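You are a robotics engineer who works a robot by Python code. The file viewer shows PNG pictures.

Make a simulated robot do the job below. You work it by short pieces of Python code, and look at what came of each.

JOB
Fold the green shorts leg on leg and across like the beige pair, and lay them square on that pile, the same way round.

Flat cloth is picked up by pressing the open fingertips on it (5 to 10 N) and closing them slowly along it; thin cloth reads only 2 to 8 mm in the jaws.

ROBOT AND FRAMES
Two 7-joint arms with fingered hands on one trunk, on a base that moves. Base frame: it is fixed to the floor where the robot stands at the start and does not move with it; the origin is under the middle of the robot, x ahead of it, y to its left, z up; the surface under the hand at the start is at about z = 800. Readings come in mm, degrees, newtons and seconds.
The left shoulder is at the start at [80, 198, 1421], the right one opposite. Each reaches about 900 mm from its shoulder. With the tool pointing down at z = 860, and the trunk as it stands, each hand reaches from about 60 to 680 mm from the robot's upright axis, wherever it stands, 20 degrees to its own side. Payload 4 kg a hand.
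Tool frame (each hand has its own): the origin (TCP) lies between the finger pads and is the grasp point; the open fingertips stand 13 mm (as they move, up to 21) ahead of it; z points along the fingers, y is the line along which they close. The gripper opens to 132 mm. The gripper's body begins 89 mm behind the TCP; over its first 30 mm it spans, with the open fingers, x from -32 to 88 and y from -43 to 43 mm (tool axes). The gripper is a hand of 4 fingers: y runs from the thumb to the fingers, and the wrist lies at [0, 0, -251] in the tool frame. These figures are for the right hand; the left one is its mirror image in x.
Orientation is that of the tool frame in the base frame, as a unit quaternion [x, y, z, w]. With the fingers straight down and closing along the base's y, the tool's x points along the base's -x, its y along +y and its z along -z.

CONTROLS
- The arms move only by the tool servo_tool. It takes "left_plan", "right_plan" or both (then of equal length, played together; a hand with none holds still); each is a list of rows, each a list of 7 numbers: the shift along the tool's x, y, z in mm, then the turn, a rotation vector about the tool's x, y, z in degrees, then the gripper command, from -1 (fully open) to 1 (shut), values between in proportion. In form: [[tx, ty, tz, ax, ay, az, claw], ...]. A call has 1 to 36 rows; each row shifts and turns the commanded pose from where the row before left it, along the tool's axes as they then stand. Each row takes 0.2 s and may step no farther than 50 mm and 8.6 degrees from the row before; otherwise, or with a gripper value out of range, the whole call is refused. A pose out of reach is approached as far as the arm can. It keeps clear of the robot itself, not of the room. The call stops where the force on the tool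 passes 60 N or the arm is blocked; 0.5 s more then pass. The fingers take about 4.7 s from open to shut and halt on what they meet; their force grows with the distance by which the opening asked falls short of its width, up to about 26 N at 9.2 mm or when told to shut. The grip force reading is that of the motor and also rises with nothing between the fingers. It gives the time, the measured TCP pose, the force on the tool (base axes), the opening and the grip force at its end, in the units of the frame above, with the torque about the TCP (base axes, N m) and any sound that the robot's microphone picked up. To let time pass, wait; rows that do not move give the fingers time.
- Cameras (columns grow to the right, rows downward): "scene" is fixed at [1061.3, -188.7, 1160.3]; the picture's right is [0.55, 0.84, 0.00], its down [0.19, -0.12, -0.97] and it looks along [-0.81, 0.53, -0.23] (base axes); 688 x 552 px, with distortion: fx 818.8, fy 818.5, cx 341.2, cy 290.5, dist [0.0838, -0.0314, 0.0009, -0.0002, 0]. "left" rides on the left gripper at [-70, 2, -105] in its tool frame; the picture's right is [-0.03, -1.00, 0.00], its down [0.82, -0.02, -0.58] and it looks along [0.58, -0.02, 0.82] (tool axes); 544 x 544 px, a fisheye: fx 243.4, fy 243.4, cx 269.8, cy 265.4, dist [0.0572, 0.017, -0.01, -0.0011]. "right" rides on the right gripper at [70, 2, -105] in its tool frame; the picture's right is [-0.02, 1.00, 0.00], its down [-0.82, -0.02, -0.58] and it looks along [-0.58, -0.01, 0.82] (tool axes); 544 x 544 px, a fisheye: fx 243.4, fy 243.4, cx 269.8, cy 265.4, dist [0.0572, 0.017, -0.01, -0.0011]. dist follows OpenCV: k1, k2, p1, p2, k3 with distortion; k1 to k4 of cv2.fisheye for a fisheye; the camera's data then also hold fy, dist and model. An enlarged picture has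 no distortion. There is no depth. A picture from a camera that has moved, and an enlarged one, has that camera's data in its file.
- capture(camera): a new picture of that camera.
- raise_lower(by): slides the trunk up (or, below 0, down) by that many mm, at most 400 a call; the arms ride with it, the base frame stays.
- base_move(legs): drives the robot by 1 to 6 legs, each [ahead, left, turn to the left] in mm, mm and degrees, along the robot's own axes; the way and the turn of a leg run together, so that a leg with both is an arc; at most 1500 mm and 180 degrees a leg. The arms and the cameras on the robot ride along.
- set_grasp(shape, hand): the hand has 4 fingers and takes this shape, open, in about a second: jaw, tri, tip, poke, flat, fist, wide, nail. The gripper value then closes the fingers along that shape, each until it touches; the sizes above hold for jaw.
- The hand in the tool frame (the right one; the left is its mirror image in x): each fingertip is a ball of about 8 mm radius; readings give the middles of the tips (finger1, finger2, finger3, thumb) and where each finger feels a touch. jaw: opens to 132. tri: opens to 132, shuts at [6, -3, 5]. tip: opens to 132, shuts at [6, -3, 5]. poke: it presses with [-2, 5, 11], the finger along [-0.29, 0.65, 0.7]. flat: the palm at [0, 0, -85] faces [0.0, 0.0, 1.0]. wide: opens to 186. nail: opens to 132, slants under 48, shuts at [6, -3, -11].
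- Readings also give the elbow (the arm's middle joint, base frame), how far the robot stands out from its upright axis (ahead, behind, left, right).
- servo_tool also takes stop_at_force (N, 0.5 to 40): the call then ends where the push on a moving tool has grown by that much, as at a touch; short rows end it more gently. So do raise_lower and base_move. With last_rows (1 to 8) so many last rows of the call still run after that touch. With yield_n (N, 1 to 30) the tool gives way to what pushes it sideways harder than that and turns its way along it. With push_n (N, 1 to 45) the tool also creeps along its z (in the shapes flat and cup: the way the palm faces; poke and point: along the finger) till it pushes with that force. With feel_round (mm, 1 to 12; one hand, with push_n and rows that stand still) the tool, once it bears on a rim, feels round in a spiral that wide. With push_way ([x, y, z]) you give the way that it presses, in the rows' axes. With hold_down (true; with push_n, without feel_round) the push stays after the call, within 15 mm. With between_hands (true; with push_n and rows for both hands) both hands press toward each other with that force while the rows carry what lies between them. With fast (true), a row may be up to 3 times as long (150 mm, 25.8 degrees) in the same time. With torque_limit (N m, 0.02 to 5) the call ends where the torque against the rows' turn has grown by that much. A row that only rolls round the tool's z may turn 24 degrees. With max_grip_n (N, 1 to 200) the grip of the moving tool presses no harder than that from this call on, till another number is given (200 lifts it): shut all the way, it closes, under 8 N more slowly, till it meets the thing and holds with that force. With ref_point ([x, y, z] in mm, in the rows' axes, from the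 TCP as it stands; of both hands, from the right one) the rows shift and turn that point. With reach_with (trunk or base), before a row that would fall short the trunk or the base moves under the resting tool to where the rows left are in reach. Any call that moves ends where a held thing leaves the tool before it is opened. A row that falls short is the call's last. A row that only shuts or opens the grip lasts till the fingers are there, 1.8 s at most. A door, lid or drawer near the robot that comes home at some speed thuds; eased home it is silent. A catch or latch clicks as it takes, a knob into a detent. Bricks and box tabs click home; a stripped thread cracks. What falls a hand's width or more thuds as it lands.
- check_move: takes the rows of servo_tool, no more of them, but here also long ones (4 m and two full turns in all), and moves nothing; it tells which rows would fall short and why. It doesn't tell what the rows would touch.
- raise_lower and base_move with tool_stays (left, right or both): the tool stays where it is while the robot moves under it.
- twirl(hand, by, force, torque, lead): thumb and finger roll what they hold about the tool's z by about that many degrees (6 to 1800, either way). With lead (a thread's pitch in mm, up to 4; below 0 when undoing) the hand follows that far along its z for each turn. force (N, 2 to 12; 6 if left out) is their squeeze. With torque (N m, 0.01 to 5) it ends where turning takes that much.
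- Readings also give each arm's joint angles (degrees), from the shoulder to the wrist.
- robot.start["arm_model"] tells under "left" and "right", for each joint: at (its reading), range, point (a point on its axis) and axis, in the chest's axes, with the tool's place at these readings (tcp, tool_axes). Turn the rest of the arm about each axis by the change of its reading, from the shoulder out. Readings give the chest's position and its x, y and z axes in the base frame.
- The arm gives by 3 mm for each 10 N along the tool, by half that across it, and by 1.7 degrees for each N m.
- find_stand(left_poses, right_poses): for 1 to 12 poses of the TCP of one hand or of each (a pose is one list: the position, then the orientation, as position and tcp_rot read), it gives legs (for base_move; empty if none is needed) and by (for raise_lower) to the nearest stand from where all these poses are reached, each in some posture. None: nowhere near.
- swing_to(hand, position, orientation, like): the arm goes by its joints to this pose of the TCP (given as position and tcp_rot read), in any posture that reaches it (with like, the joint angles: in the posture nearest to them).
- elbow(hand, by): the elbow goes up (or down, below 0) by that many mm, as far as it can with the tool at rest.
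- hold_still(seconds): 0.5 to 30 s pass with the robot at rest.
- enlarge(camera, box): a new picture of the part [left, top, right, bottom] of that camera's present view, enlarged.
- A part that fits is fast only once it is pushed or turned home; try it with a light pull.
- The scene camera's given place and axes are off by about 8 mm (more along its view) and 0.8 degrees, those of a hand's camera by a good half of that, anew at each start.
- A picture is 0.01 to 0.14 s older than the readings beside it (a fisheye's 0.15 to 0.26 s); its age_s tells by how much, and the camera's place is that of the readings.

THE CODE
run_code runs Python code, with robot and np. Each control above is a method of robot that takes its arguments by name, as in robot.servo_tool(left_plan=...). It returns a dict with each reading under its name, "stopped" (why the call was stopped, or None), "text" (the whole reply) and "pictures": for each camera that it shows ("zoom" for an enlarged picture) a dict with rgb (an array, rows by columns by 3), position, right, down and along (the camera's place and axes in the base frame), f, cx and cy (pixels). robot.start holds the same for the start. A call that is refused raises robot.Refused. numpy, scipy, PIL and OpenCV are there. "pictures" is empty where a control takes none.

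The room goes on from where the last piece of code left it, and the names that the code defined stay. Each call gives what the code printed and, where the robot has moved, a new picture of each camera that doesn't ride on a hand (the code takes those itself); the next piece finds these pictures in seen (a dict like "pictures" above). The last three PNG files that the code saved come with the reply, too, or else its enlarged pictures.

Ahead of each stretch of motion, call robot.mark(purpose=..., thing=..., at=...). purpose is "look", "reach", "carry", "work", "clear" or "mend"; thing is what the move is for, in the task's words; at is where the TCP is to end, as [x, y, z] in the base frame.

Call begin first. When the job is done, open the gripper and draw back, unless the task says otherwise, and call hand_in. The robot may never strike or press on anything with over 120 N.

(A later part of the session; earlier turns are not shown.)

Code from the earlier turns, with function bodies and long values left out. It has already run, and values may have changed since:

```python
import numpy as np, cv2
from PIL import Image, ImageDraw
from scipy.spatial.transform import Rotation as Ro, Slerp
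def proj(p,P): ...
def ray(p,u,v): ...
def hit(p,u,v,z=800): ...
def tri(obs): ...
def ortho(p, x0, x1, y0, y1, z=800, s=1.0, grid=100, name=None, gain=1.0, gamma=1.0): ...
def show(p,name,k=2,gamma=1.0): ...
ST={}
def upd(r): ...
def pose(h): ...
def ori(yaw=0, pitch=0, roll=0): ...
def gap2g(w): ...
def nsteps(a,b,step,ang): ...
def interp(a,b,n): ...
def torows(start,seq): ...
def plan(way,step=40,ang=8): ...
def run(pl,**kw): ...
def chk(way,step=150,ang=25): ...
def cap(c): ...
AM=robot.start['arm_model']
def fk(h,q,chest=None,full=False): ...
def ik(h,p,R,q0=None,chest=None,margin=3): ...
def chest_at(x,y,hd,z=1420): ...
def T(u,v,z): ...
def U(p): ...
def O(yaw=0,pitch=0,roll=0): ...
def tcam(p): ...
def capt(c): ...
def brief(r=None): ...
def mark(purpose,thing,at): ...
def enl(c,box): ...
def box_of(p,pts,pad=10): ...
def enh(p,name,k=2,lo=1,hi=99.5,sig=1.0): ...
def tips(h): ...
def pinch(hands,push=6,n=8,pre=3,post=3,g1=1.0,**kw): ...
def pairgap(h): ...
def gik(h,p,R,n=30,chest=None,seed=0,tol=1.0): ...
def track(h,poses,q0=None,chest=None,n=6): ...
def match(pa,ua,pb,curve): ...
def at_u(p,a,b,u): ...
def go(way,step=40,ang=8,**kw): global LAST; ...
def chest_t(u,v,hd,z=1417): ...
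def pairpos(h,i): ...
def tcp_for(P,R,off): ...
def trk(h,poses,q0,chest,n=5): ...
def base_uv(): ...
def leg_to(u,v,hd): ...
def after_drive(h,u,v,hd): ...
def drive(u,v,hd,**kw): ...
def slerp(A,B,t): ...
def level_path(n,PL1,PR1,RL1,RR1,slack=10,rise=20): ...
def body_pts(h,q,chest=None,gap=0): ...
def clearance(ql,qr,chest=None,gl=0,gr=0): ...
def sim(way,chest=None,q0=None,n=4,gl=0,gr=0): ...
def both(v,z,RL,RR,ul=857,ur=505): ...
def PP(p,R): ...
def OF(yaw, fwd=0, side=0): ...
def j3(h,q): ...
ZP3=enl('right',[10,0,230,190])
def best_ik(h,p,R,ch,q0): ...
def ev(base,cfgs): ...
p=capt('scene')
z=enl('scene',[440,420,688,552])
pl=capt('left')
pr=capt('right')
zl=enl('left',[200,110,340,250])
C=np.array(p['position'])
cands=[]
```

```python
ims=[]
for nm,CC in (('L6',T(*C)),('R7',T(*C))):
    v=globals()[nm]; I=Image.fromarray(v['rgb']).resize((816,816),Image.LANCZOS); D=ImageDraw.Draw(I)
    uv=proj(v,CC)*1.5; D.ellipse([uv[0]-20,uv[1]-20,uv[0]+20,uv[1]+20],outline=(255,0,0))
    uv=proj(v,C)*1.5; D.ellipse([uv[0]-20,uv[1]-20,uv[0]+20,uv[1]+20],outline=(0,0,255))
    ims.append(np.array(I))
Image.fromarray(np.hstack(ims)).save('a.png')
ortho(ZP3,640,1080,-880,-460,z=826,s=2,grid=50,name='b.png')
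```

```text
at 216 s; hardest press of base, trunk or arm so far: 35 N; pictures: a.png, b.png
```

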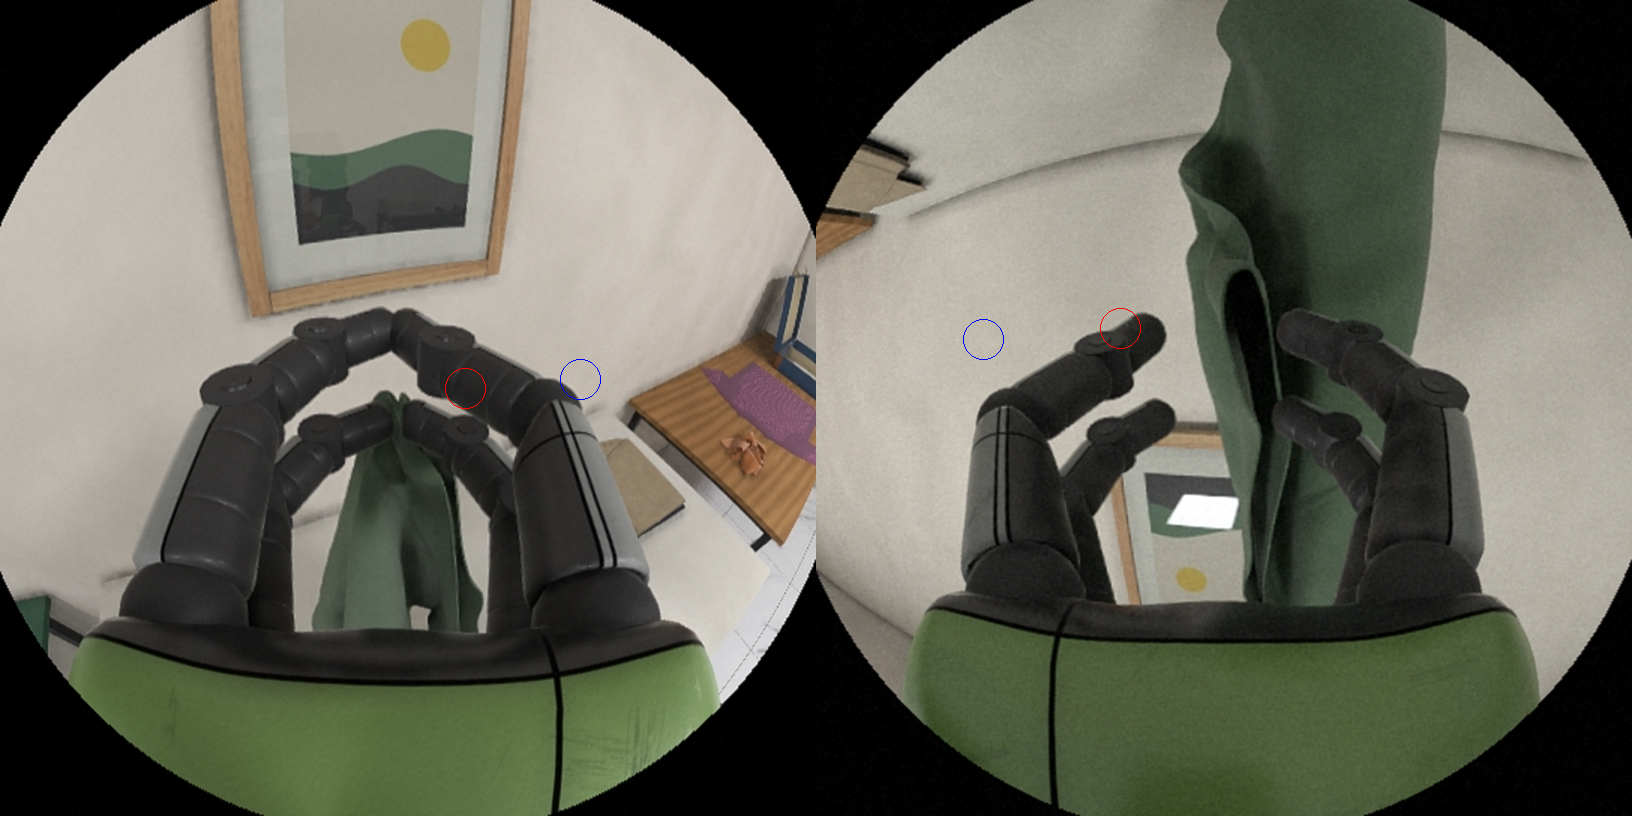

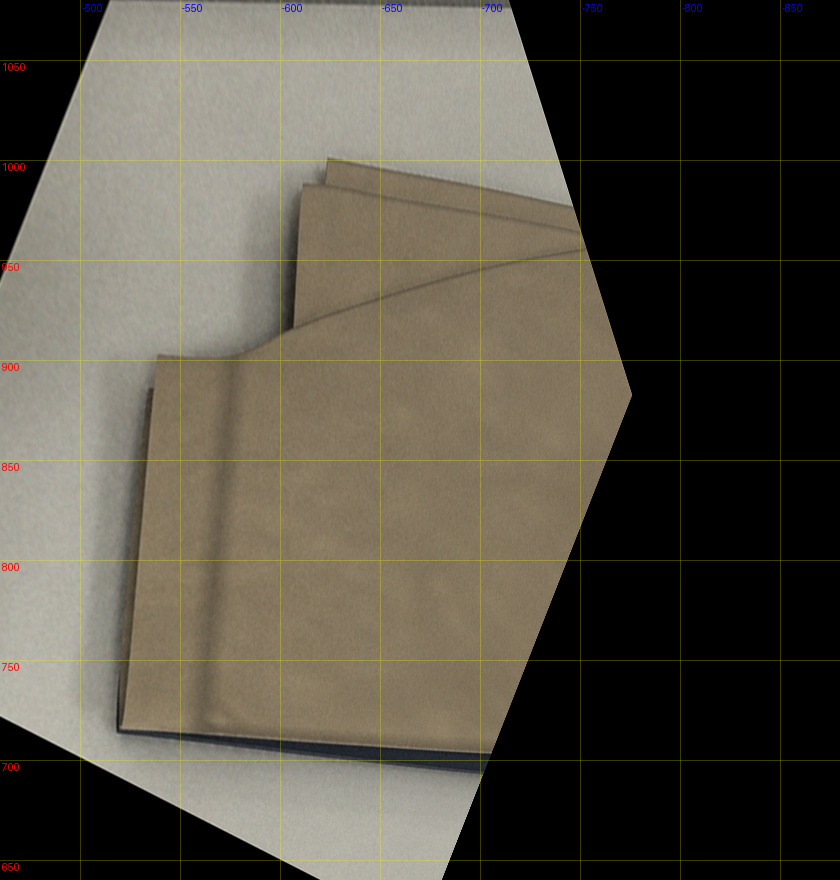

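```python
print({k:v for k,v in ST.items() if 'stand' in k or 'out' in k})
# waistband tip in the right picture
for (a,b) in ((310,285),(320,283),(375,243)):
    print([np.round(hit(pr,a/1.6,b/1.6,zz)) for zz in (835,850,900)])
print([np.round(hit(pl,385/1.6,328/1.6,zz)) for zz in (835,850)])
e1=np.array([np.cos(np.radians(-4.6)),np.sin(np.radians(-4.6)),0]); e2=np.array([e1[1],-e1[0],0])
FN=np.array([700,-784,0.])   # near end of the beige cross fold
def PP(a,s,zz): return FN+e1*a-e2*s+[0,0,zz]   # a along the fold, s from the fold toward the waist
def cfg(s,zz,sl,sr,fl=3): return (PP(233,s,zz),(-8,fl,sl),PP(36,s,zz),(-5,3,sr))
path=[cfg(255,1095,0,26),cfg(245,1060,0,26),cfg(140,965,0,24),cfg(35,860,3,20)]
for c in path: print(np.round(c[0]),np.round(c[2]))
for base in [(326,-502,-28,1354),(326,-502,-28,1300),(326,-502,-32,1320),(326,-502,-32,1280)]:
    print(base)
    ch=chest_t(*base)
    q={h:np.array(ST[h+'_joint angles']) for h in ('left','right')}
    for c in path:
        ql,el,al=ik('left',T(*c[0]),OF(*c[1]),q['left'],ch); qr,er,ar=ik('right',T(*c[2]),OF(*c[3]),q['right'],ch)
        q={'left':ql,'right':qr}
        print('  ',ql.astype(int).tolist(),el,al,qr.astype(int).tolist(),er,ar,clearance(ql,qr,ch,20,20),j3('right',qr)[0])
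```

```text
{'stands out': [650.0, 280.0, 280.0, 290.0], "left joints allow a turn about the tool's z of": [350.0, 0.0], "right joints allow a turn about the tool's z of": [130.0, -210.0], 'right hand out of reach, approached as far as the arm can': 'row 2 (row 2: the arm would meet the other arm; short by 6.0 mm and 0.0 degrees)', 'left hand out of reach, approached as far as the arm can': 'row 2 (row 2: the arm is stretched; short by 0.0 mm and 0.0 degrees)'}
[array([559.,  19., 835.]), array([555.,  17., 850.]), array([542.,  11., 900.])]
[array([559.,  27., 835.]), array([556.,  25., 850.]), array([542.,  18., 900.])]
[array([536.,  81., 835.]), array([533.,  77., 850.]), array([523.,  61., 900.])]
[array([698.,  71., 835.]), array([702.,  68., 850.])]
[ 953. -549. 1095.] [ 756. -533. 1095.]
[ 952. -558. 1060.] [ 756. -543. 1060.]
[ 943. -663.  965.] [ 747. -647.  965.]
[ 935. -768.  860.] [ 739. -752.  860.]
(326, -502, -28, 1354)
   [6, 12, 85, 19, 59, -149, 164] 0.0 0.0 [-37, 1, 74, 48, 145, 151, 54] 0.0 0.0 (9, 14, 23) [  81. -197. -168.]
   [5, 9, 83, 20, 53, -140, 159] 0.0 0.0 [-36, -2, 72, 50, 150, 144, 57] 0.0 0.0 (16, 14, 23) [  74. -202. -168.]
   [-6, 19, 61, 19, 39, -119, 156] 0.0 0.0 [-23, -8, 64, 54, 154, 137, 46] 0.0 0.0 (68, 14, 23) [  57. -207. -166.]
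   [-16, 68, -12, 19, 22, -88, 153] 0.8 0.3 [-12, -6, 56, 45, 159, 120, 39] 0.0 0.0 (78, 17, 20) [  61. -202. -167.]
(326, -502, -28, 1300)
   [6, 20, 91, 7, 64, -154, 169] 0.0 0.0 [-37, 5, 82, 40, 137, 161, 48] 0.0 0.0 (5, 14, 23) [  90. -189. -167.]
   [5, 16, 91, 7, 56, -144, 162] 0.0 0.0 [-36, 1, 81, 43, 144, 153, 52] 0.0 0.0 (9, 14, 23) [  81. -197. -168.]
   [-6, 21, 71, 10, 41, -124, 159] 0.0 0.0 [-23, -8, 72, 52, 146, 148, 40] 0.0 0.0 (63, 14, 23) [  57. -207. -166.]
   [-16, 52, 23, 8, 26, -99, 157] 0.0 0.0 [-12, -8, 64, 46, 153, 131, 35] 0.0 0.0 (75, 17, 20) [  56. -203. -166.]
(326, -502, -32, 1320)
   [11, 12, 92, 14, 65, -155, 169] 0.2 0.0 [-41, 8, 74, 44, 140, 158, 49] 0.0 0.0 (-5, 14, 23) [  96. -183. -166.]
   [10, 9, 91, 15, 57, -145, 162] 0.0 0.0 [-39, 5, 72, 47, 145, 151, 53] 0.0 0.0 (10, 14, 23) [  90. -189. -167.]
   [-1, 15, 71, 17, 42, -125, 159] 0.0 0.0 [-27, -3, 63, 54, 148, 145, 42] 0.0 0.0 (64, 14, 23) [  71. -202. -168.]
   [-12, 44, 27, 12, 27, -100, 157] 0.0 0.0 [-16, -2, 55, 47, 155, 127, 37] 0.0 0.0 (73, 17, 20) [  73. -200. -168.]
(326, -502, -32, 1280)
   [11, 22, 92, 5, 67, -157, 169] 11.9 1.4 [-41, 11, 82, 34, 137, 161, 47] 0.0 0.0 (-6, 14, 23) [ 103. -177. -165.]
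   [10, 14, 92, 12, 64, -154, 169] 1.2 0.1 [-39, 7, 80, 38, 142, 155, 50] 0.0 0.0 (4, 14, 23) [  94. -185. -167.]
   [-1, 17, 74, 15, 47, -132, 163] 0.0 0.0 [-27, -3, 72, 48, 144, 151, 39] 0.0 0.0 (51, 14, 23) [  71. -202. -168.]
   [-12, 41, 37, 10, 30, -107, 160] 0.0 0.0 [-16, -4, 64, 44, 151, 133, 34] 0.0 0.0 (72, 17, 20) [  67. -202. -167.]
at 216 s; hardest press of base, trunk or arm so far: 35 N; pictures: none, as the robot has not moved
```

```python
B=(323,-505,-30)
path=[cfg(282,1095,0,26),cfg(268,1060,0,26),cfg(150,962,0,24),cfg(35,855,3,20,5)]
for zc in (1354,1330):
    ch=chest_t(*B,zc); print(zc)
    q={h:np.array(ST[h+'_joint angles']) for h in ('left','right')}
    for c in path:
        ql,el,al=ik('left',T(*c[0]),OF(*c[1]),q['left'],ch); qr,er,ar=ik('right',T(*c[2]),OF(*c[3]),q['right'],ch)
        q={'left':ql,'right':qr}
        print('  ',ql.astype(int).tolist(),el,al,qr.astype(int).tolist(),er,ar,clearance(ql,qr,ch,20,20),j3('right',qr)[0])
u0,v0,h0=base_uv()
def back(pt,o):
    Rz=Ro.from_euler('z',h0-B[2],degrees=True)
    return T(*(Rz.apply(np.array(pt)-[B[0],B[1],0])+[u0,v0,0])), Rz*OF(*o)
c=path[0]
wl=back(c[0],c[1]); wr=back(c[2],c[3]); print(U(wl[0]),U(wr[0]))
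way={'left':[(wl[0],wl[1],1.)],'right':[(wr[0],wr[1],1.)]}
sim(way,gl=20,gr=20)
print(robot.check_move(**plan(way,20,4))['text'])
print(AM['left']['range'])
```

```text
1354
   [12, 8, 89, 19, 60, -149, 161] 0.0 0.0 [-42, 6, 70, 46, 148, 146, 61] 0.0 0.0 (0, 14, 23) [  92. -187. -167.]
   [10, 6, 87, 19, 53, -140, 156] 0.0 0.0 [-41, 3, 69, 48, 152, 141, 62] 0.0 0.0 (0, 14, 23) [  85. -193. -168.]
   [-2, 15, 65, 19, 39, -119, 155] 0.0 0.0 [-27, -5, 60, 54, 155, 135, 49] 0.0 0.0 (67, 14, 23) [  66. -205. -167.]
   [-14, 52, 13, 11, 20, -89, 154] 0.0 0.0 [-14, -2, 52, 45, 160, 119, 40] 0.0 0.0 (74, 17, 20) [  73. -200. -168.]
1330
   [12, 11, 91, 16, 64, -154, 164] 0.0 0.0 [-42, 9, 71, 46, 143, 152, 57] 0.0 0.0 (-7, 14, 23) [  98. -181. -166.]
   [10, 8, 88, 18, 57, -145, 159] 0.0 0.0 [-41, 5, 69, 48, 148, 147, 59] 0.0 0.0 (-2, 14, 23) [  90. -189. -167.]
   [-2, 16, 67, 20, 42, -124, 157] 0.0 0.0 [-27, -4, 62, 55, 151, 141, 46] 0.0 0.0 (59, 14, 23) [  68. -204. -167.]
   [-14, 47, 23, 10, 23, -94, 155] 0.0 0.0 [-14, -3, 54, 47, 157, 124, 38] 0.0 0.0 (74, 17, 20) [  70. -200. -168.]
[ 794.00790095  129.06800703 1095.        ] [ 597.18070342  137.31751082 1095.        ]
0 {'left': ([12, 7, 90, 20, 61, -150, 161], (0, 0)), 'right': ([-43, 7, 67, 51, 146, 149, 59], (0, 0))} clear (-10, 14, 23)
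every row is in reach
left fingertips at the last pose, as now bent (base frame): [[760.0, 319.0, 1094.0], [724.0, 314.0, 1093.0], [727.0, 295.0, 1091.0], [763.0, 299.0, 1093.0]]
right fingertips at the last pose, as now bent (base frame): [[530.0, 277.0, 1097.0], [565.0, 284.0, 1097.0], [568.0, 266.0, 1089.0], [532.0, 259.0, 1088.0]]
[[-107.0, 107.0], [-66.0, 124.0], [-26.0, 95.0], [2.0, 147.0], [-164.0, 164.0], [-164.0, 164.0], [-172.0, 172.0]]
at 216 s; hardest press of base, trunk or arm so far: 35 N; pictures: scene
```

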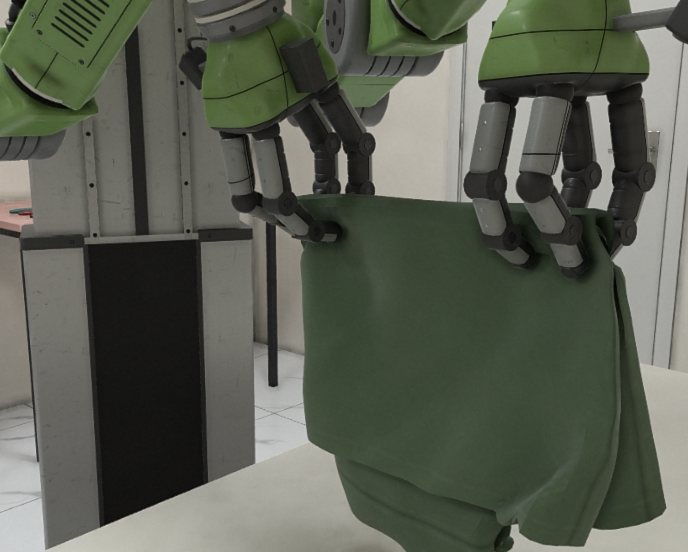

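```python
for B in [(325,-495,-28),(325,-480,-28),(325,-480,-30)]:
    path=[cfg(275,1090,0,28),cfg(265,1060,0,28),cfg(150,962,0,24),cfg(35,855,3,20,5)]
    print(B)
    q={h:np.array(ST[h+'_joint angles']) for h in ('left','right')}
    for c,zc in zip(path,(1354,1354,1354,1300)):
        ch=chest_t(*B,zc)
        ql,el,al=ik('left',T(*c[0]),OF(*c[1]),q['left'],ch); qr,er,ar=ik('right',T(*c[2]),OF(*c[3]),q['right'],ch)
        q={'left':ql,'right':qr}
        print('  ',ql.astype(int).tolist(),el,al,qr.astype(int).tolist(),er,ar,clearance(ql,qr,ch,20,20),j3('right',qr)[0])
    c=path[0]
    wl=back(c[0],c[1]); wr=back(c[2],c[3]); print(U(wl[0]),U(wr[0]))
    way={'left':[(wl[0],wl[1],1.)],'right':[(wr[0],wr[1],1.)]}
    sim(way,gl=20,gr=20)
print(clearance(ST['left_joint angles'],ST['right_joint angles'],None,20,20))
```

```text
(325, -495, -28)
   [7, 11, 84, 21, 60, -149, 163] 0.0 0.0 [-38, 2, 73, 49, 150, 147, 59] 0.0 0.0 (-4, 14, 23) [  83. -195. -168.]
   [6, 9, 82, 22, 54, -142, 159] 0.0 0.0 [-36, -1, 71, 50, 154, 142, 60] 0.0 0.0 (13, 14, 23) [  76. -200. -168.]
   [-6, 19, 59, 22, 39, -120, 156] 0.0 0.0 [-24, -8, 64, 54, 154, 136, 47] 0.0 0.0 (61, 14, 23) [  57. -208. -166.]
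   [-17, 51, 20, 13, 25, -99, 158] 0.0 0.0 [-11, -6, 60, 48, 153, 131, 34] 0.0 0.0 (71, 17, 20) [  61. -202. -167.]
[ 791.38856659   90.01927419 1090.        ] [ 594.9691744   105.13292273 1090.        ]
0 {'left': ([8, 9, 88, 17, 58, -146, 161], (0, 0)), 'right': ([-38, 2, 71, 52, 149, 149, 58], (0, 0))} clear (3, 14, 23)
(325, -480, -28)
   [6, 12, 85, 18, 57, -146, 162] 0.0 0.0 [-36, 1, 74, 48, 150, 148, 56] 0.0 0.0 (8, 14, 23) [  81. -197. -168.]
   [5, 11, 82, 18, 52, -139, 158] 0.0 0.0 [-35, -2, 72, 50, 153, 143, 57] 0.0 0.0 (17, 14, 23) [  74. -202. -168.]
   [-7, 22, 57, 19, 38, -118, 157] 0.0 0.0 [-22, -8, 65, 52, 154, 136, 45] 0.0 0.0 (69, 14, 23) [  57. -207. -166.]
   [-18, 60, 6, 15, 24, -97, 158] 0.0 0.0 [-9, -5, 61, 46, 153, 131, 32] 0.0 0.0 (73, 17, 20) [  64. -201. -167.]
[ 791.44092636   75.01936558 1090.        ] [ 595.02153418   90.13301412 1090.        ]
0 {'left': ([6, 11, 85, 19, 58, -147, 163], (0, 0)), 'right': ([-36, 1, 71, 53, 147, 151, 55], (0, 0))} clear (9, 14, 23)
(325, -480, -30)
   [8, 10, 87, 18, 58, -147, 162] 0.0 0.0 [-38, 3, 73, 47, 150, 147, 56] 0.0 0.0 (3, 14, 23) [  85. -193. -168.]
   [7, 8, 84, 19, 53, -140, 158] 0.0 0.0 [-36, 0, 71, 48, 154, 142, 57] 0.0 0.0 (18, 14, 23) [  79. -198. -168.]
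   [-5, 19, 60, 19, 39, -119, 157] 0.0 0.0 [-24, -6, 65, 50, 155, 135, 45] 0.0 0.0 (62, 14, 23) [  63. -205. -167.]
   [-16, 54, 18, 10, 24, -97, 158] 0.0 0.0 [-11, -4, 60, 43, 153, 130, 33] 0.0 0.0 (78, 17, 20) [  67. -201. -167.]
[ 792.67594076   97.01579869 1090.        ] [ 595.84874323  105.26530248 1090.        ]
0 {'left': ([8, 9, 87, 19, 59, -148, 163], (0, 0)), 'right': ([-38, 3, 71, 50, 149, 149, 56], (0, 0))} clear (2, 14, 23)
(44, 14, 23)
at 216 s; hardest press of base, trunk or arm so far: 35 N; pictures: none, as the robot has not moved
```

```python
B=(324,-484,-29)
c=cfg(275,1092,0,28)
wl=back(c[0],c[1]); wr=back(c[2],c[3]); print(U(wl[0]),U(wr[0]))
way={'left':[(wl[0],wl[1],1.)],'right':[(wr[0],wr[1],1.)]}
t=robot.check_move(**plan(way,18,3))['text']; print(t.splitlines()[0])
if t.startswith('every row'):
    mark('carry','green shorts',T(*c[0]))
    r=go(way,18,3)
    ok=(not r['stopped']) and np.linalg.norm(pose('left')[0]-wl[0])<8 and np.linalg.norm(pose('right')[0]-wr[0])<8
    print(ok,pairgap('left'),pairgap('right'))
    if ok:
        r=drive(*B)
        print(pairgap('left'),pairgap('right'))
        pl=capt('left'); pr=capt('right'); show(pl,'b.png',k=1.6,gamma=0.8); show(pr,'c.png',k=1.6,gamma=0.8)
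```

```text
[ 793.07042455   90.03225839 1092.        ] [ 596.41717845  101.71561398 1092.        ]
every row is in reach
left uvz [ 793.7   90.3 1091.4] z [ 0.05  0.   -1.  ] y [0.12 0.99 0.01] F [ 0.1 -1.  -1.7] gap 16.3 gf 25.9 q [   7.   10.   87.   19.   59. -148.  164.] elb [ 504.  190. 1244.]
right uvz [ 597.   101.3 1091.4] z [ 0.04  0.47 -0.88] y [0.04 0.88 0.47] F [ 0.6  0.8 -1.3] gap 14.5 gf 25.6 q [-38.   2.  70.  52. 147. 151.  55.] elb [ 317.  -63. 1171.]
t 218.1 base uv [162. 121.] hd -27.8 chest z 1354.7
True [20.2 19.7] [20.2 19.9]
left uvz [ 962.4 -531.3 1091. ] z [ 0.05  0.   -1.  ] y [0.14 0.99 0.01] F [-0.5 -2.2 -0.7] gap 16.3 gf 25.4 q [   7.   10.   87.   19.   59. -148.  164.] elb [ 674. -425. 1244.]
right uvz [ 766.1 -516.6 1091.2] z [ 0.04  0.47 -0.88] y [0.06 0.88 0.47] F [ 0.6  2.3 -0.8] gap 14.5 gf 25.8 q [-38.   2.  70.  52. 147. 151.  55.] elb [ 482. -673. 1171.]
t 222.4 base uv [ 330. -485.] hd -28.9 chest z 1354.7
[20.2 19.7] [20.2 19.9]
at 223 s; hardest press of base, trunk or arm so far: 35 N; pictures: scene, b.png, c.png
```

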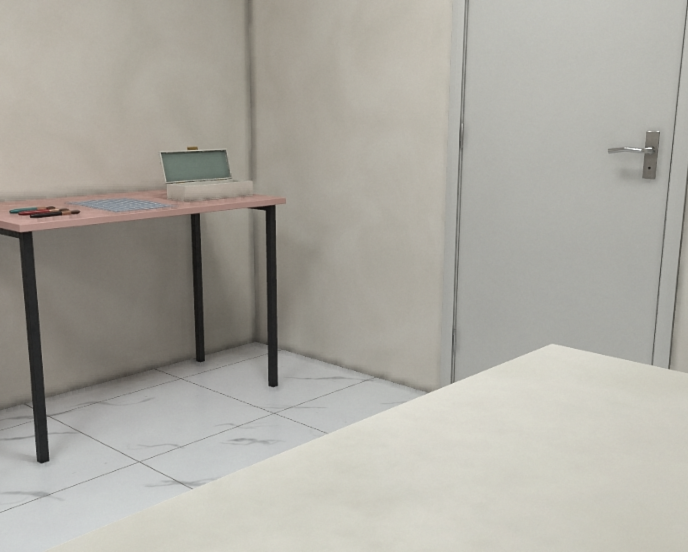

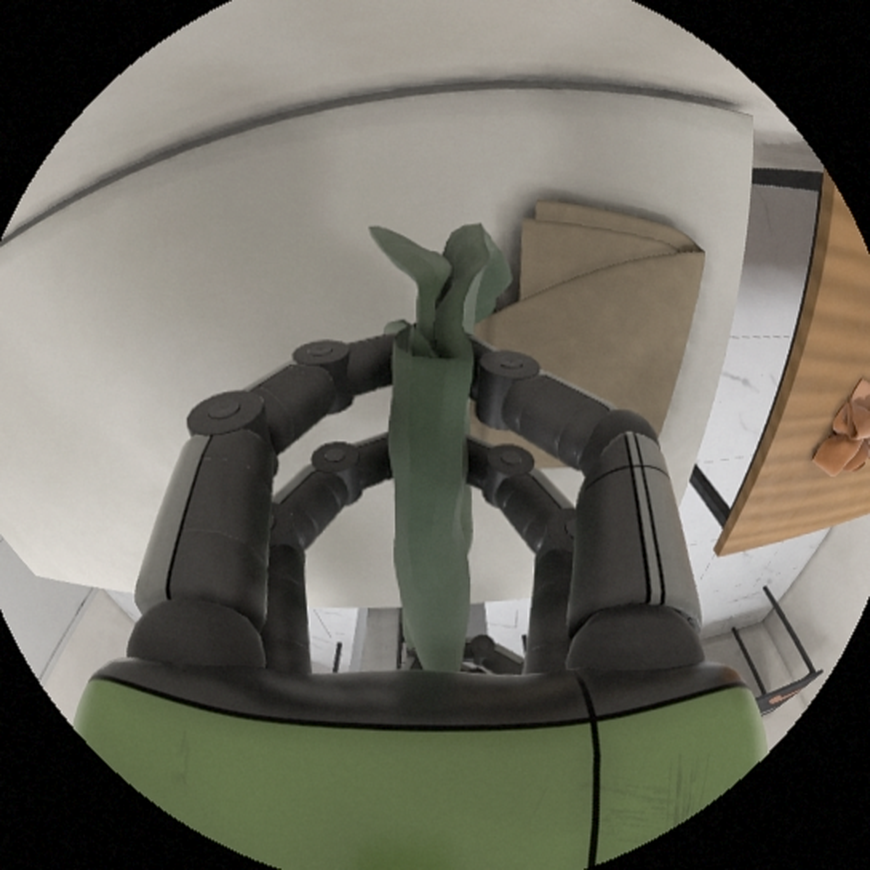

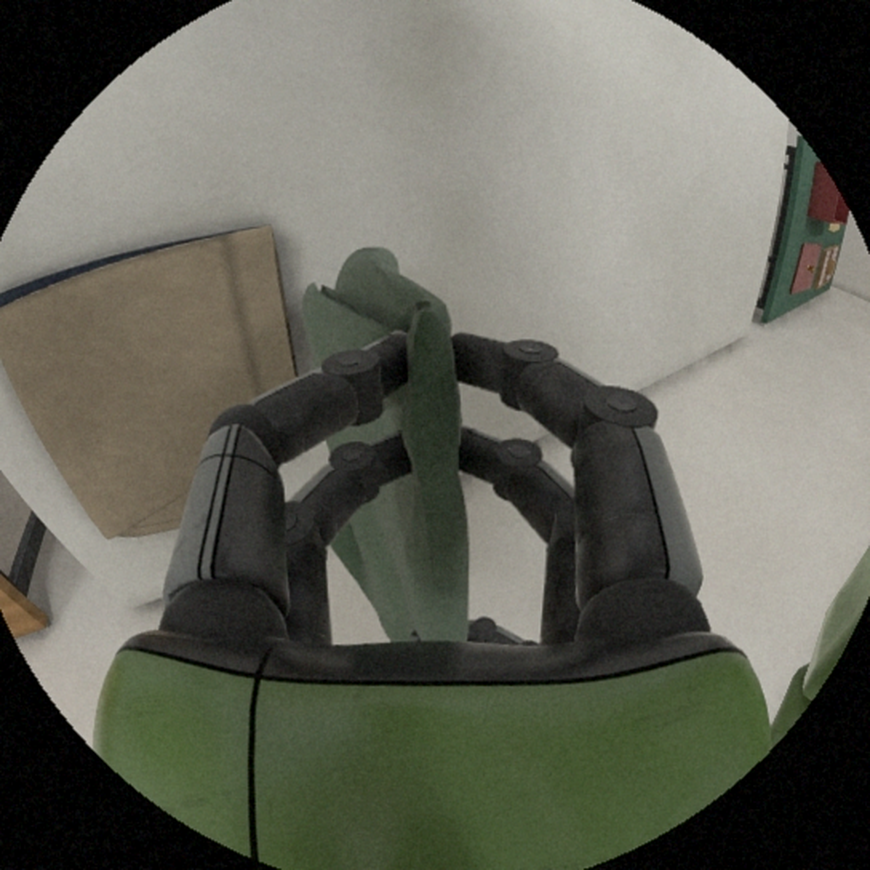

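```python
L21,R21=pl,pr
ortho(pl,640,1080,-880,-440,z=826,s=2,grid=50,name='a.png',gain=1.3)
ortho(pr,640,1080,-880,-440,z=826,s=2,grid=50,name='b.png',gain=1.3)
print('foldfar',tri([(pl,704/1.6,252/1.6),(pr,107/1.6,538/1.6)]))
print('L foldfar',hit(pl,704/1.6,252/1.6,826),'R foldfar',hit(pr,107/1.6,538/1.6,826),'R waistnear',hit(pr,271/1.6,227/1.6,826))
zr=enl('right',[150,120,320,290]); enh(zr,'c.png',k=1.5,sig=1.5)
```

```text
foldfar (array([ 970.92552678, -811.69262791,  826.72211497]), [1.2, 1.2])
L foldfar [ 970.9042009  -810.78766091  826.        ] R foldfar [ 972.04401445 -813.63123179  826.        ] R waistnear [ 724.58332988 -524.6736833   826.        ]
at 226 s; hardest press of base, trunk or arm so far: 35 N; pictures: a.png, b.png, c.png
```

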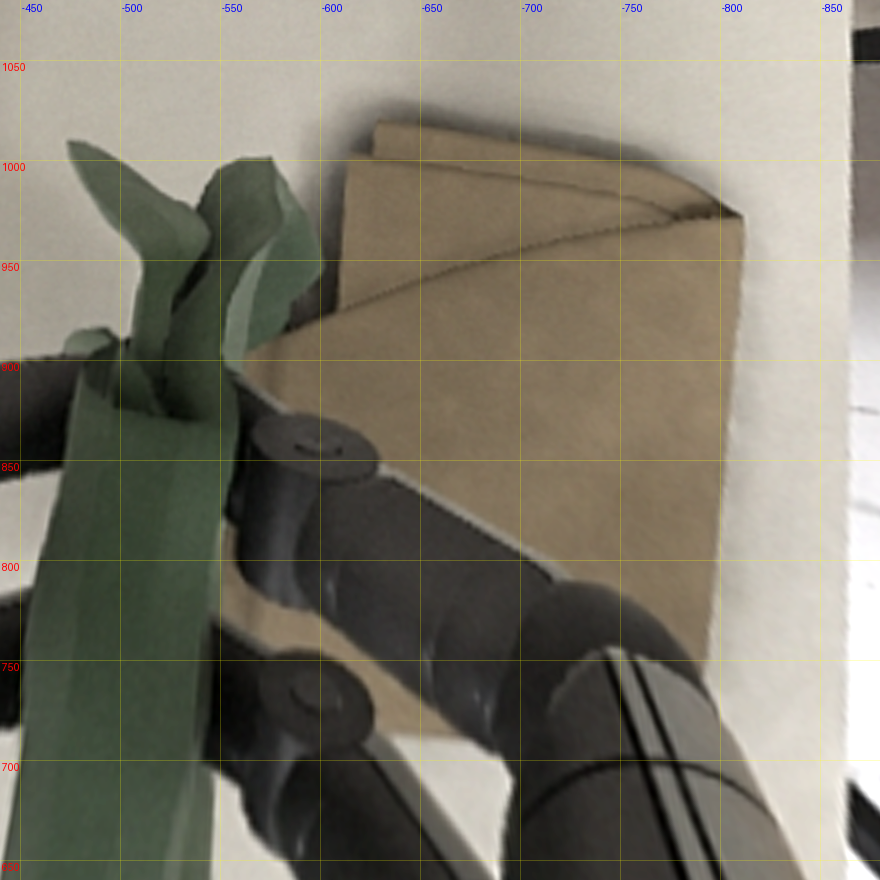

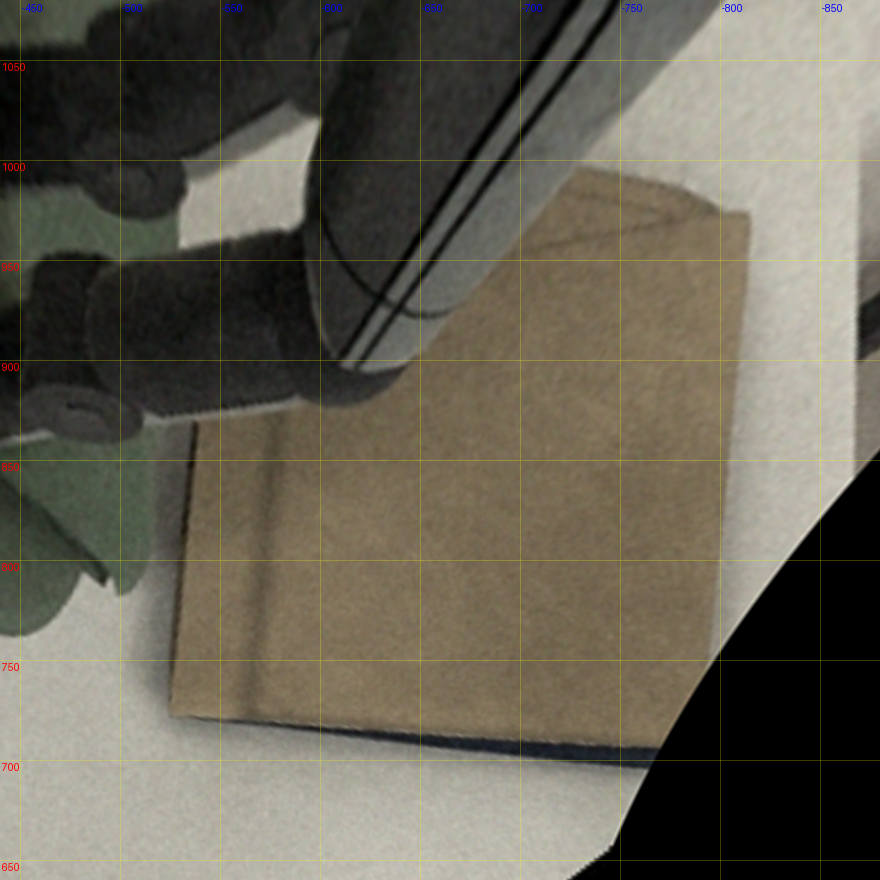

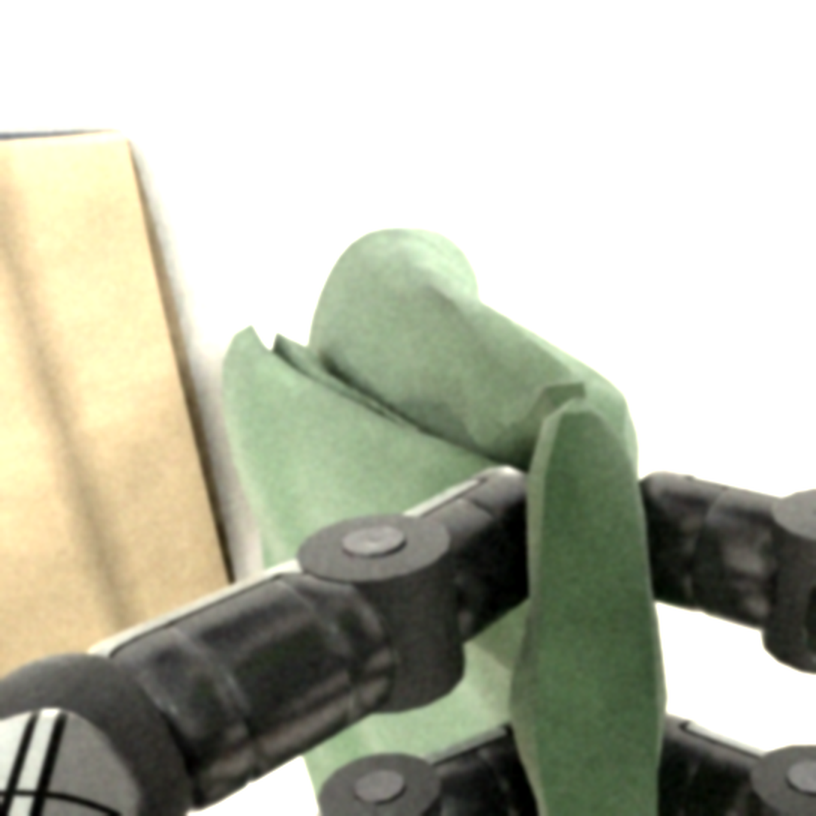

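```python
FN=np.array([704,-790,0.])
def cfg(s,zz,sl,sr,fl=3,da=0,tw=0): return (PP(233+da,s+tw,zz),(-8,fl,sl),PP(36+da,s-tw,zz),(-4,3,sr))
def W(cs,g=1.): return {'left':[(T(*c[0]),OF(*c[1]),g) for c in cs],'right':[(T(*c[2]),OF(*c[3]),g) for c in cs]}
cs=[cfg(240,1055,2,27,da=-10,tw=2),cfg(195,1003,6,26,da=-10,tw=2)]
print([np.round(c[0]) for c in cs],[np.round(c[2]) for c in cs])
way=W(cs); sim(way,gl=20,gr=20)
full=W(cs+[cfg(110,928,6,24,da=-6,tw=2),cfg(29,853,5,22,5,da=-3,tw=3)])
print(robot.check_move(**plan(full,25,4))['text'])
t=robot.check_move(**plan(way,16,3))['text']
if t.startswith('every row'):
    mark('carry','green shorts',full['left'][-1][0])
    r=go(way,16,3)
    pl=capt('left'); pr=capt('right'); show(pl,'b.png',k=1.6,gamma=0.8); show(pr,'c.png',k=1.6,gamma=0.8)
```

```text
[array([ 946., -567., 1055.]), array([ 942., -612., 1003.])] [array([ 749., -555., 1055.]), array([ 745., -600., 1003.])]
0 {'left': ([2, 7, 83, 22, 53, -143, 164], (0, 0)), 'right': ([-33, -5, 69, 58, 146, 151, 49], (0, 0))} clear (4, 14, 23)
1 {'left': ([-4, 13, 71, 20, 42, -133, 163], (0, 0)), 'right': ([-28, -9, 66, 59, 151, 144, 46], (0, 0))} clear (24, 14, 23)
left hand would fall short: row 16 (row 16: the arm is stretched; short by 13.0 mm and 0.0 degrees; the last pose is in reach with the trunk moved by -400.0 mm; with reach_with the robot looks for a place from which the rows are in reach)
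left fingertips at the last pose, as now bent (base frame): [[1105.0, -529.0, 854.0], [1070.0, -532.0, 852.0], [1072.0, -552.0, 848.0], [1109.0, -548.0, 851.0]]
right fingertips at the last pose, as now bent (base frame): [[876.0, -569.0, 855.0], [911.0, -562.0, 855.0], [915.0, -581.0, 849.0], [878.0, -587.0, 847.0]]
left uvz [ 941.9 -610.7 1003.8] z [ 0.05  0.1  -0.99] y [0.13 0.99 0.11] F [-1.2 -1.  -1.6] gap 16.3 gf 25.9 q [  -4.   13.   72.   20.   42. -133.  163.] elb [ 672. -469. 1214.]
right uvz [ 744.6 -599.9 1003.7] z [ 0.05  0.44 -0.9 ] y [0.05 0.9  0.44] F [ 0.3  2.  -1.3] gap 14.5 gf 26.3 q [-28.  -9.  66.  59. 151. 144.  46.] elb [ 439. -703. 1129.]
t 228.9 base uv [ 330. -485.] hd -28.9 chest z 1356.3
at 229 s; hardest press of base, trunk or arm so far: 35 N; pictures: scene, b.png, c.png
```

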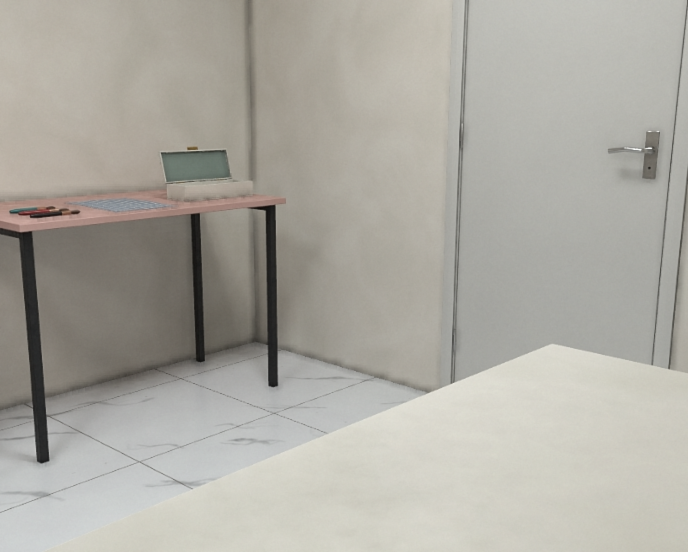

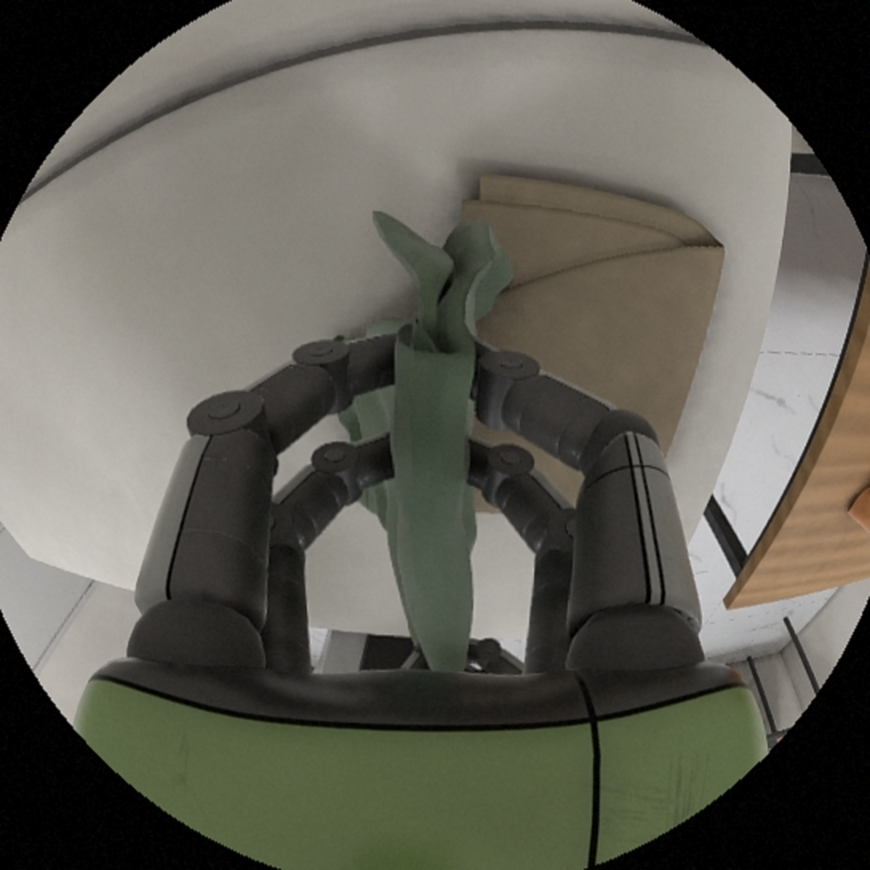

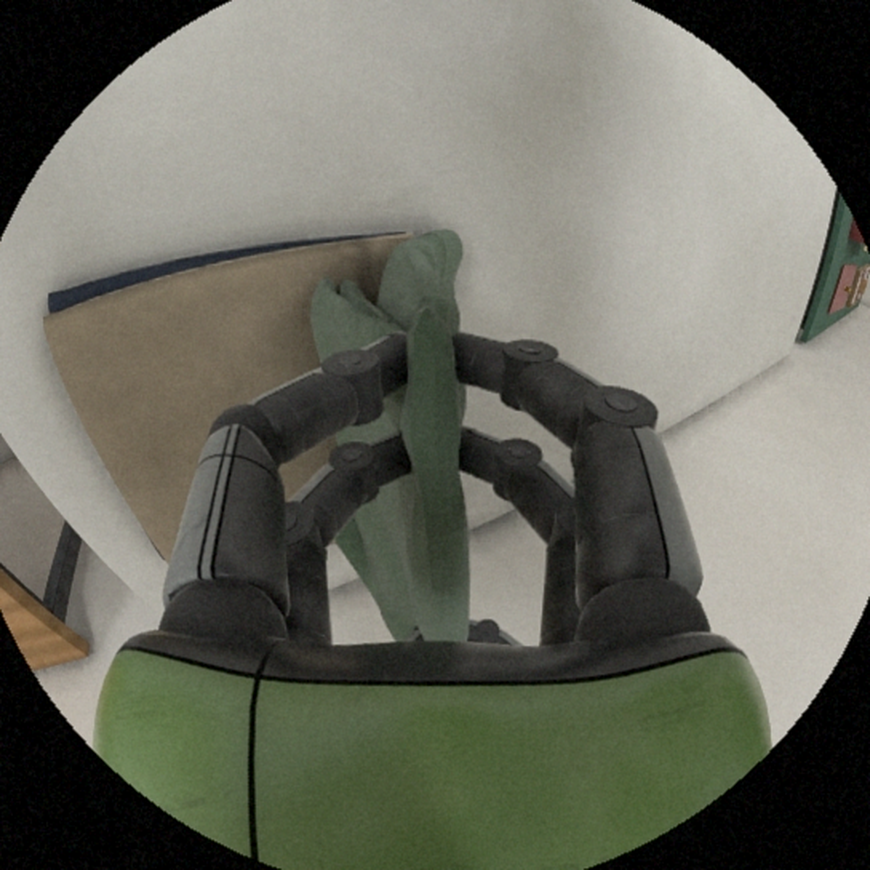

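```python
L22,R22=pl,pr
A=np.array(ortho(pl,640,1080,-880,-440,z=828,s=1.6,grid=50,gain=1.3)); Bm=np.array(ortho(pr,640,1080,-880,-440,z=828,s=1.6,grid=50,gain=1.3))
Image.fromarray(np.hstack([A,Bm])).save('a.png')
cs=[cfg(195,1003,6,26,da=-10,tw=2),cfg(110,928,6,24,da=-6,tw=2),cfg(29,853,5,22,5,da=-3,tw=3),cfg(15,900,5,22,5,da=-3,tw=3)]
b=base_uv()
for zc in (1356,1310,1290,1270):
    print(zc); ch=chest_t(*b,zc)
    q={h:np.array(ST[h+'_joint angles']) for h in ('left','right')}
    for c in cs:
        ql,el,al=ik('left',T(*c[0]),OF(*c[1]),q['left'],ch); qr,er,ar=ik('right',T(*c[2]),OF(*c[3]),q['right'],ch)
        q={'left':ql,'right':qr}
        pts=fk('left',ql,ch,True)[2]
        print('  ',ql.astype(int).tolist(),el,al,qr.astype(int).tolist(),er,ar,clearance(ql,qr,ch,20,20),j3('right',qr)[0],'relb z',np.round(U(fk('right',qr,ch,True)[2][4])))
```

```text
1356
   [-5, 16, 69, 19, 41, -132, 162] 0.0 0.0 [-27, -8, 66, 57, 152, 143, 46] 0.0 0.0 (41, 14, 23) [  58. -209. -166.] relb z [ 545. -704. 1140.]
   [-12, 34, 45, 10, 29, -110, 159] 0.0 0.0 [-17, -8, 61, 52, 156, 133, 39] 0.0 0.0 (76, 17, 20) [  56. -205. -166.] relb z [ 534. -745. 1108.]
   [-18, 67, -12, 19, 17, -85, 156] 7.6 2.5 [-8, -2, 53, 40, 161, 120, 33] 0.0 0.0 (80, 23, 23) [  73. -199. -168.] relb z [ 533. -784. 1077.]
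   [-19, 71, -12, 19, 20, -92, 159] 4.2 1.4 [-6, -2, 56, 45, 154, 132, 27] 0.0 0.0 (80, 23, 23) [  73. -199. -168.] relb z [ 537. -795. 1099.]
1310
   [-5, 18, 72, 18, 48, -141, 168] 0.0 0.0 [-27, -5, 69, 57, 142, 156, 39] 0.0 0.0 (27, 14, 23) [  66. -205. -167.] relb z [ 557. -705. 1121.]
   [-12, 33, 49, 13, 34, -120, 163] 0.0 0.0 [-17, -7, 63, 55, 148, 145, 33] 0.0 0.0 (75, 14, 23) [  59. -204. -167.] relb z [ 541. -746. 1081.]
   [-18, 71, -12, 19, 21, -93, 159] 0.6 0.2 [-8, -3, 56, 46, 155, 131, 29] 0.0 0.0 (82, 18, 20) [  70. -200. -168.] relb z [ 536. -785. 1050.]
   [-19, 67, -4, 24, 26, -106, 164] 0.0 0.0 [-6, -1, 58, 50, 145, 145, 20] 0.0 0.0 (82, 18, 20) [  76. -199. -168.] relb z [ 544. -798. 1075.]
1290
   [-5, 20, 76, 13, 48, -142, 168] 0.0 0.0 [-27, -6, 75, 53, 140, 159, 37] 0.0 0.0 (27, 14, 23) [  63. -206. -167.] relb z [ 557. -705. 1118.]
   [-12, 34, 52, 12, 36, -123, 165] 0.0 0.0 [-17, -8, 69, 51, 146, 148, 32] 0.0 0.0 (73, 14, 23) [  56. -205. -166.] relb z [ 543. -747. 1077.]
   [-18, 62, 6, 13, 23, -98, 160] 0.0 0.0 [-8, -4, 62, 44, 153, 134, 28] 0.0 0.0 (79, 17, 20) [  67. -200. -167.] relb z [ 540. -786. 1050.]
   [-19, 63, 10, 15, 27, -107, 164] 0.0 0.0 [-6, -3, 64, 46, 144, 147, 19] 0.0 0.0 (84, 17, 20) [  70. -199. -168.] relb z [ 542. -797. 1067.]
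1270
   [-5, 23, 80, 6, 48, -141, 168] 0.0 0.0 [-27, -6, 81, 48, 138, 161, 35] 0.0 0.0 (28, 14, 23) [  63. -206. -167.] relb z [ 559. -705. 1118.]
   [-12, 35, 56, 7, 36, -123, 165] 0.0 0.0 [-17, -8, 73, 49, 144, 151, 30] 0.0 0.0 (69, 14, 23) [  56. -205. -166.] relb z [ 546. -747. 1073.]
   [-18, 59, 16, 7, 24, -100, 161] 0.0 0.0 [-8, -5, 66, 42, 151, 137, 27] 0.0 0.0 (79, 17, 20) [  64. -200. -167.] relb z [ 540. -786. 1040.]
   [-19, 62, 17, 9, 27, -108, 165] 0.0 0.0 [-6, -3, 68, 44, 141, 151, 17] 0.0 0.0 (83, 17, 20) [  70. -199. -168.] relb z [ 545. -798. 1062.]
at 229 s; hardest press of base, trunk or arm so far: 35 N; pictures: a.png
```

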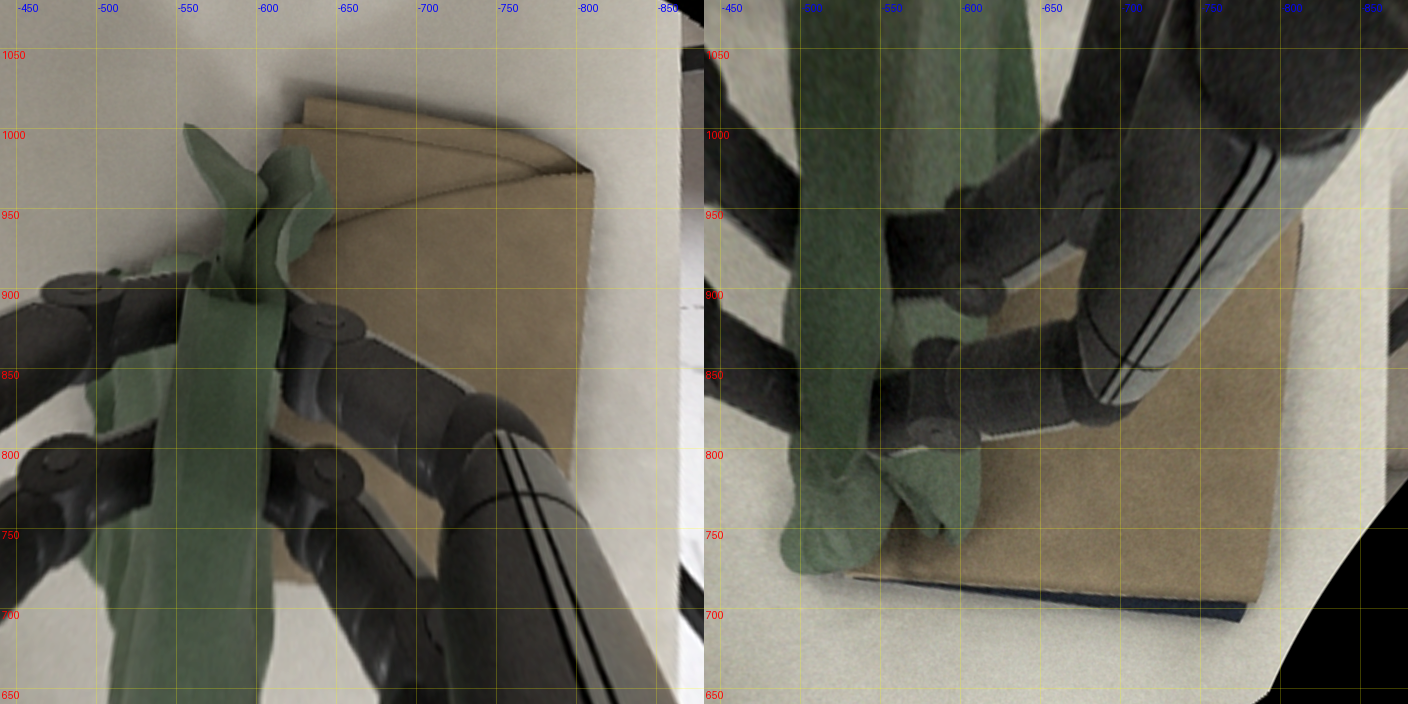

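```python
cs=[cfg(150,973,6,25,da=-8,tw=2),cfg(90,917,6,24,da=-6,tw=2),cfg(48,878,5,23,4,da=-4,tw=2),cfg(29,856,5,22,5,da=-3,tw=2)]
way=W(cs)
mark('carry','green shorts',way['left'][-1][0])
r=upd(robot.raise_lower(by=-65,tool_stays='both')); brief(r)
t=robot.check_move(**plan(way,15,3))['text']; print(t)
if t.startswith('every row') and not r['stopped']:
    r=go(way,15,3)
    print(pairgap('left'),pairgap('right'))
    pl=capt('left'); pr=capt('right'); show(pl,'b.png',k=1.6,gamma=0.8); show(pr,'c.png',k=1.6,gamma=0.8)
```

```text
left uvz [ 941.8 -610.6 1004.5] z [ 0.05  0.1  -0.99] y [0.13 0.99 0.11] F [-1.  -1.2 -1.4] gap 16.3 gf 26.6 q [  -4.   14.   72.   21.   46. -138.  166.] elb [ 674. -470. 1201.]
right uvz [ 744.6 -599.9 1004.7] z [ 0.05  0.44 -0.9 ] y [0.05 0.9  0.44] F [ 0.   0.5 -0.7] gap 14.5 gf 26.1 q [-28.  -8.  67.  59. 147. 149.  44.] elb [ 444. -703. 1118.]
t 231.6 base uv [ 330. -485.] hd -28.9 chest z 1338.8
left hand would fall short: row 16 (row 16: the arm is stretched; short by 7.0 mm and 0.0 degrees; the last pose is in reach with the trunk moved by -250.0 mm; with reach_with the robot looks for a place from which the rows are in reach)
left fingertips at the last pose, as now bent (base frame): [[1107.0, -530.0, 857.0], [1071.0, -534.0, 855.0], [1073.0, -554.0, 852.0], [1110.0, -550.0, 854.0]]
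right fingertips at the last pose, as now bent (base frame): [[876.0, -567.0, 857.0], [912.0, -561.0, 857.0], [915.0, -580.0, 851.0], [879.0, -585.0, 849.0]]
at 232 s; hardest press of base, trunk or arm so far: 35 N; pictures: scene
```

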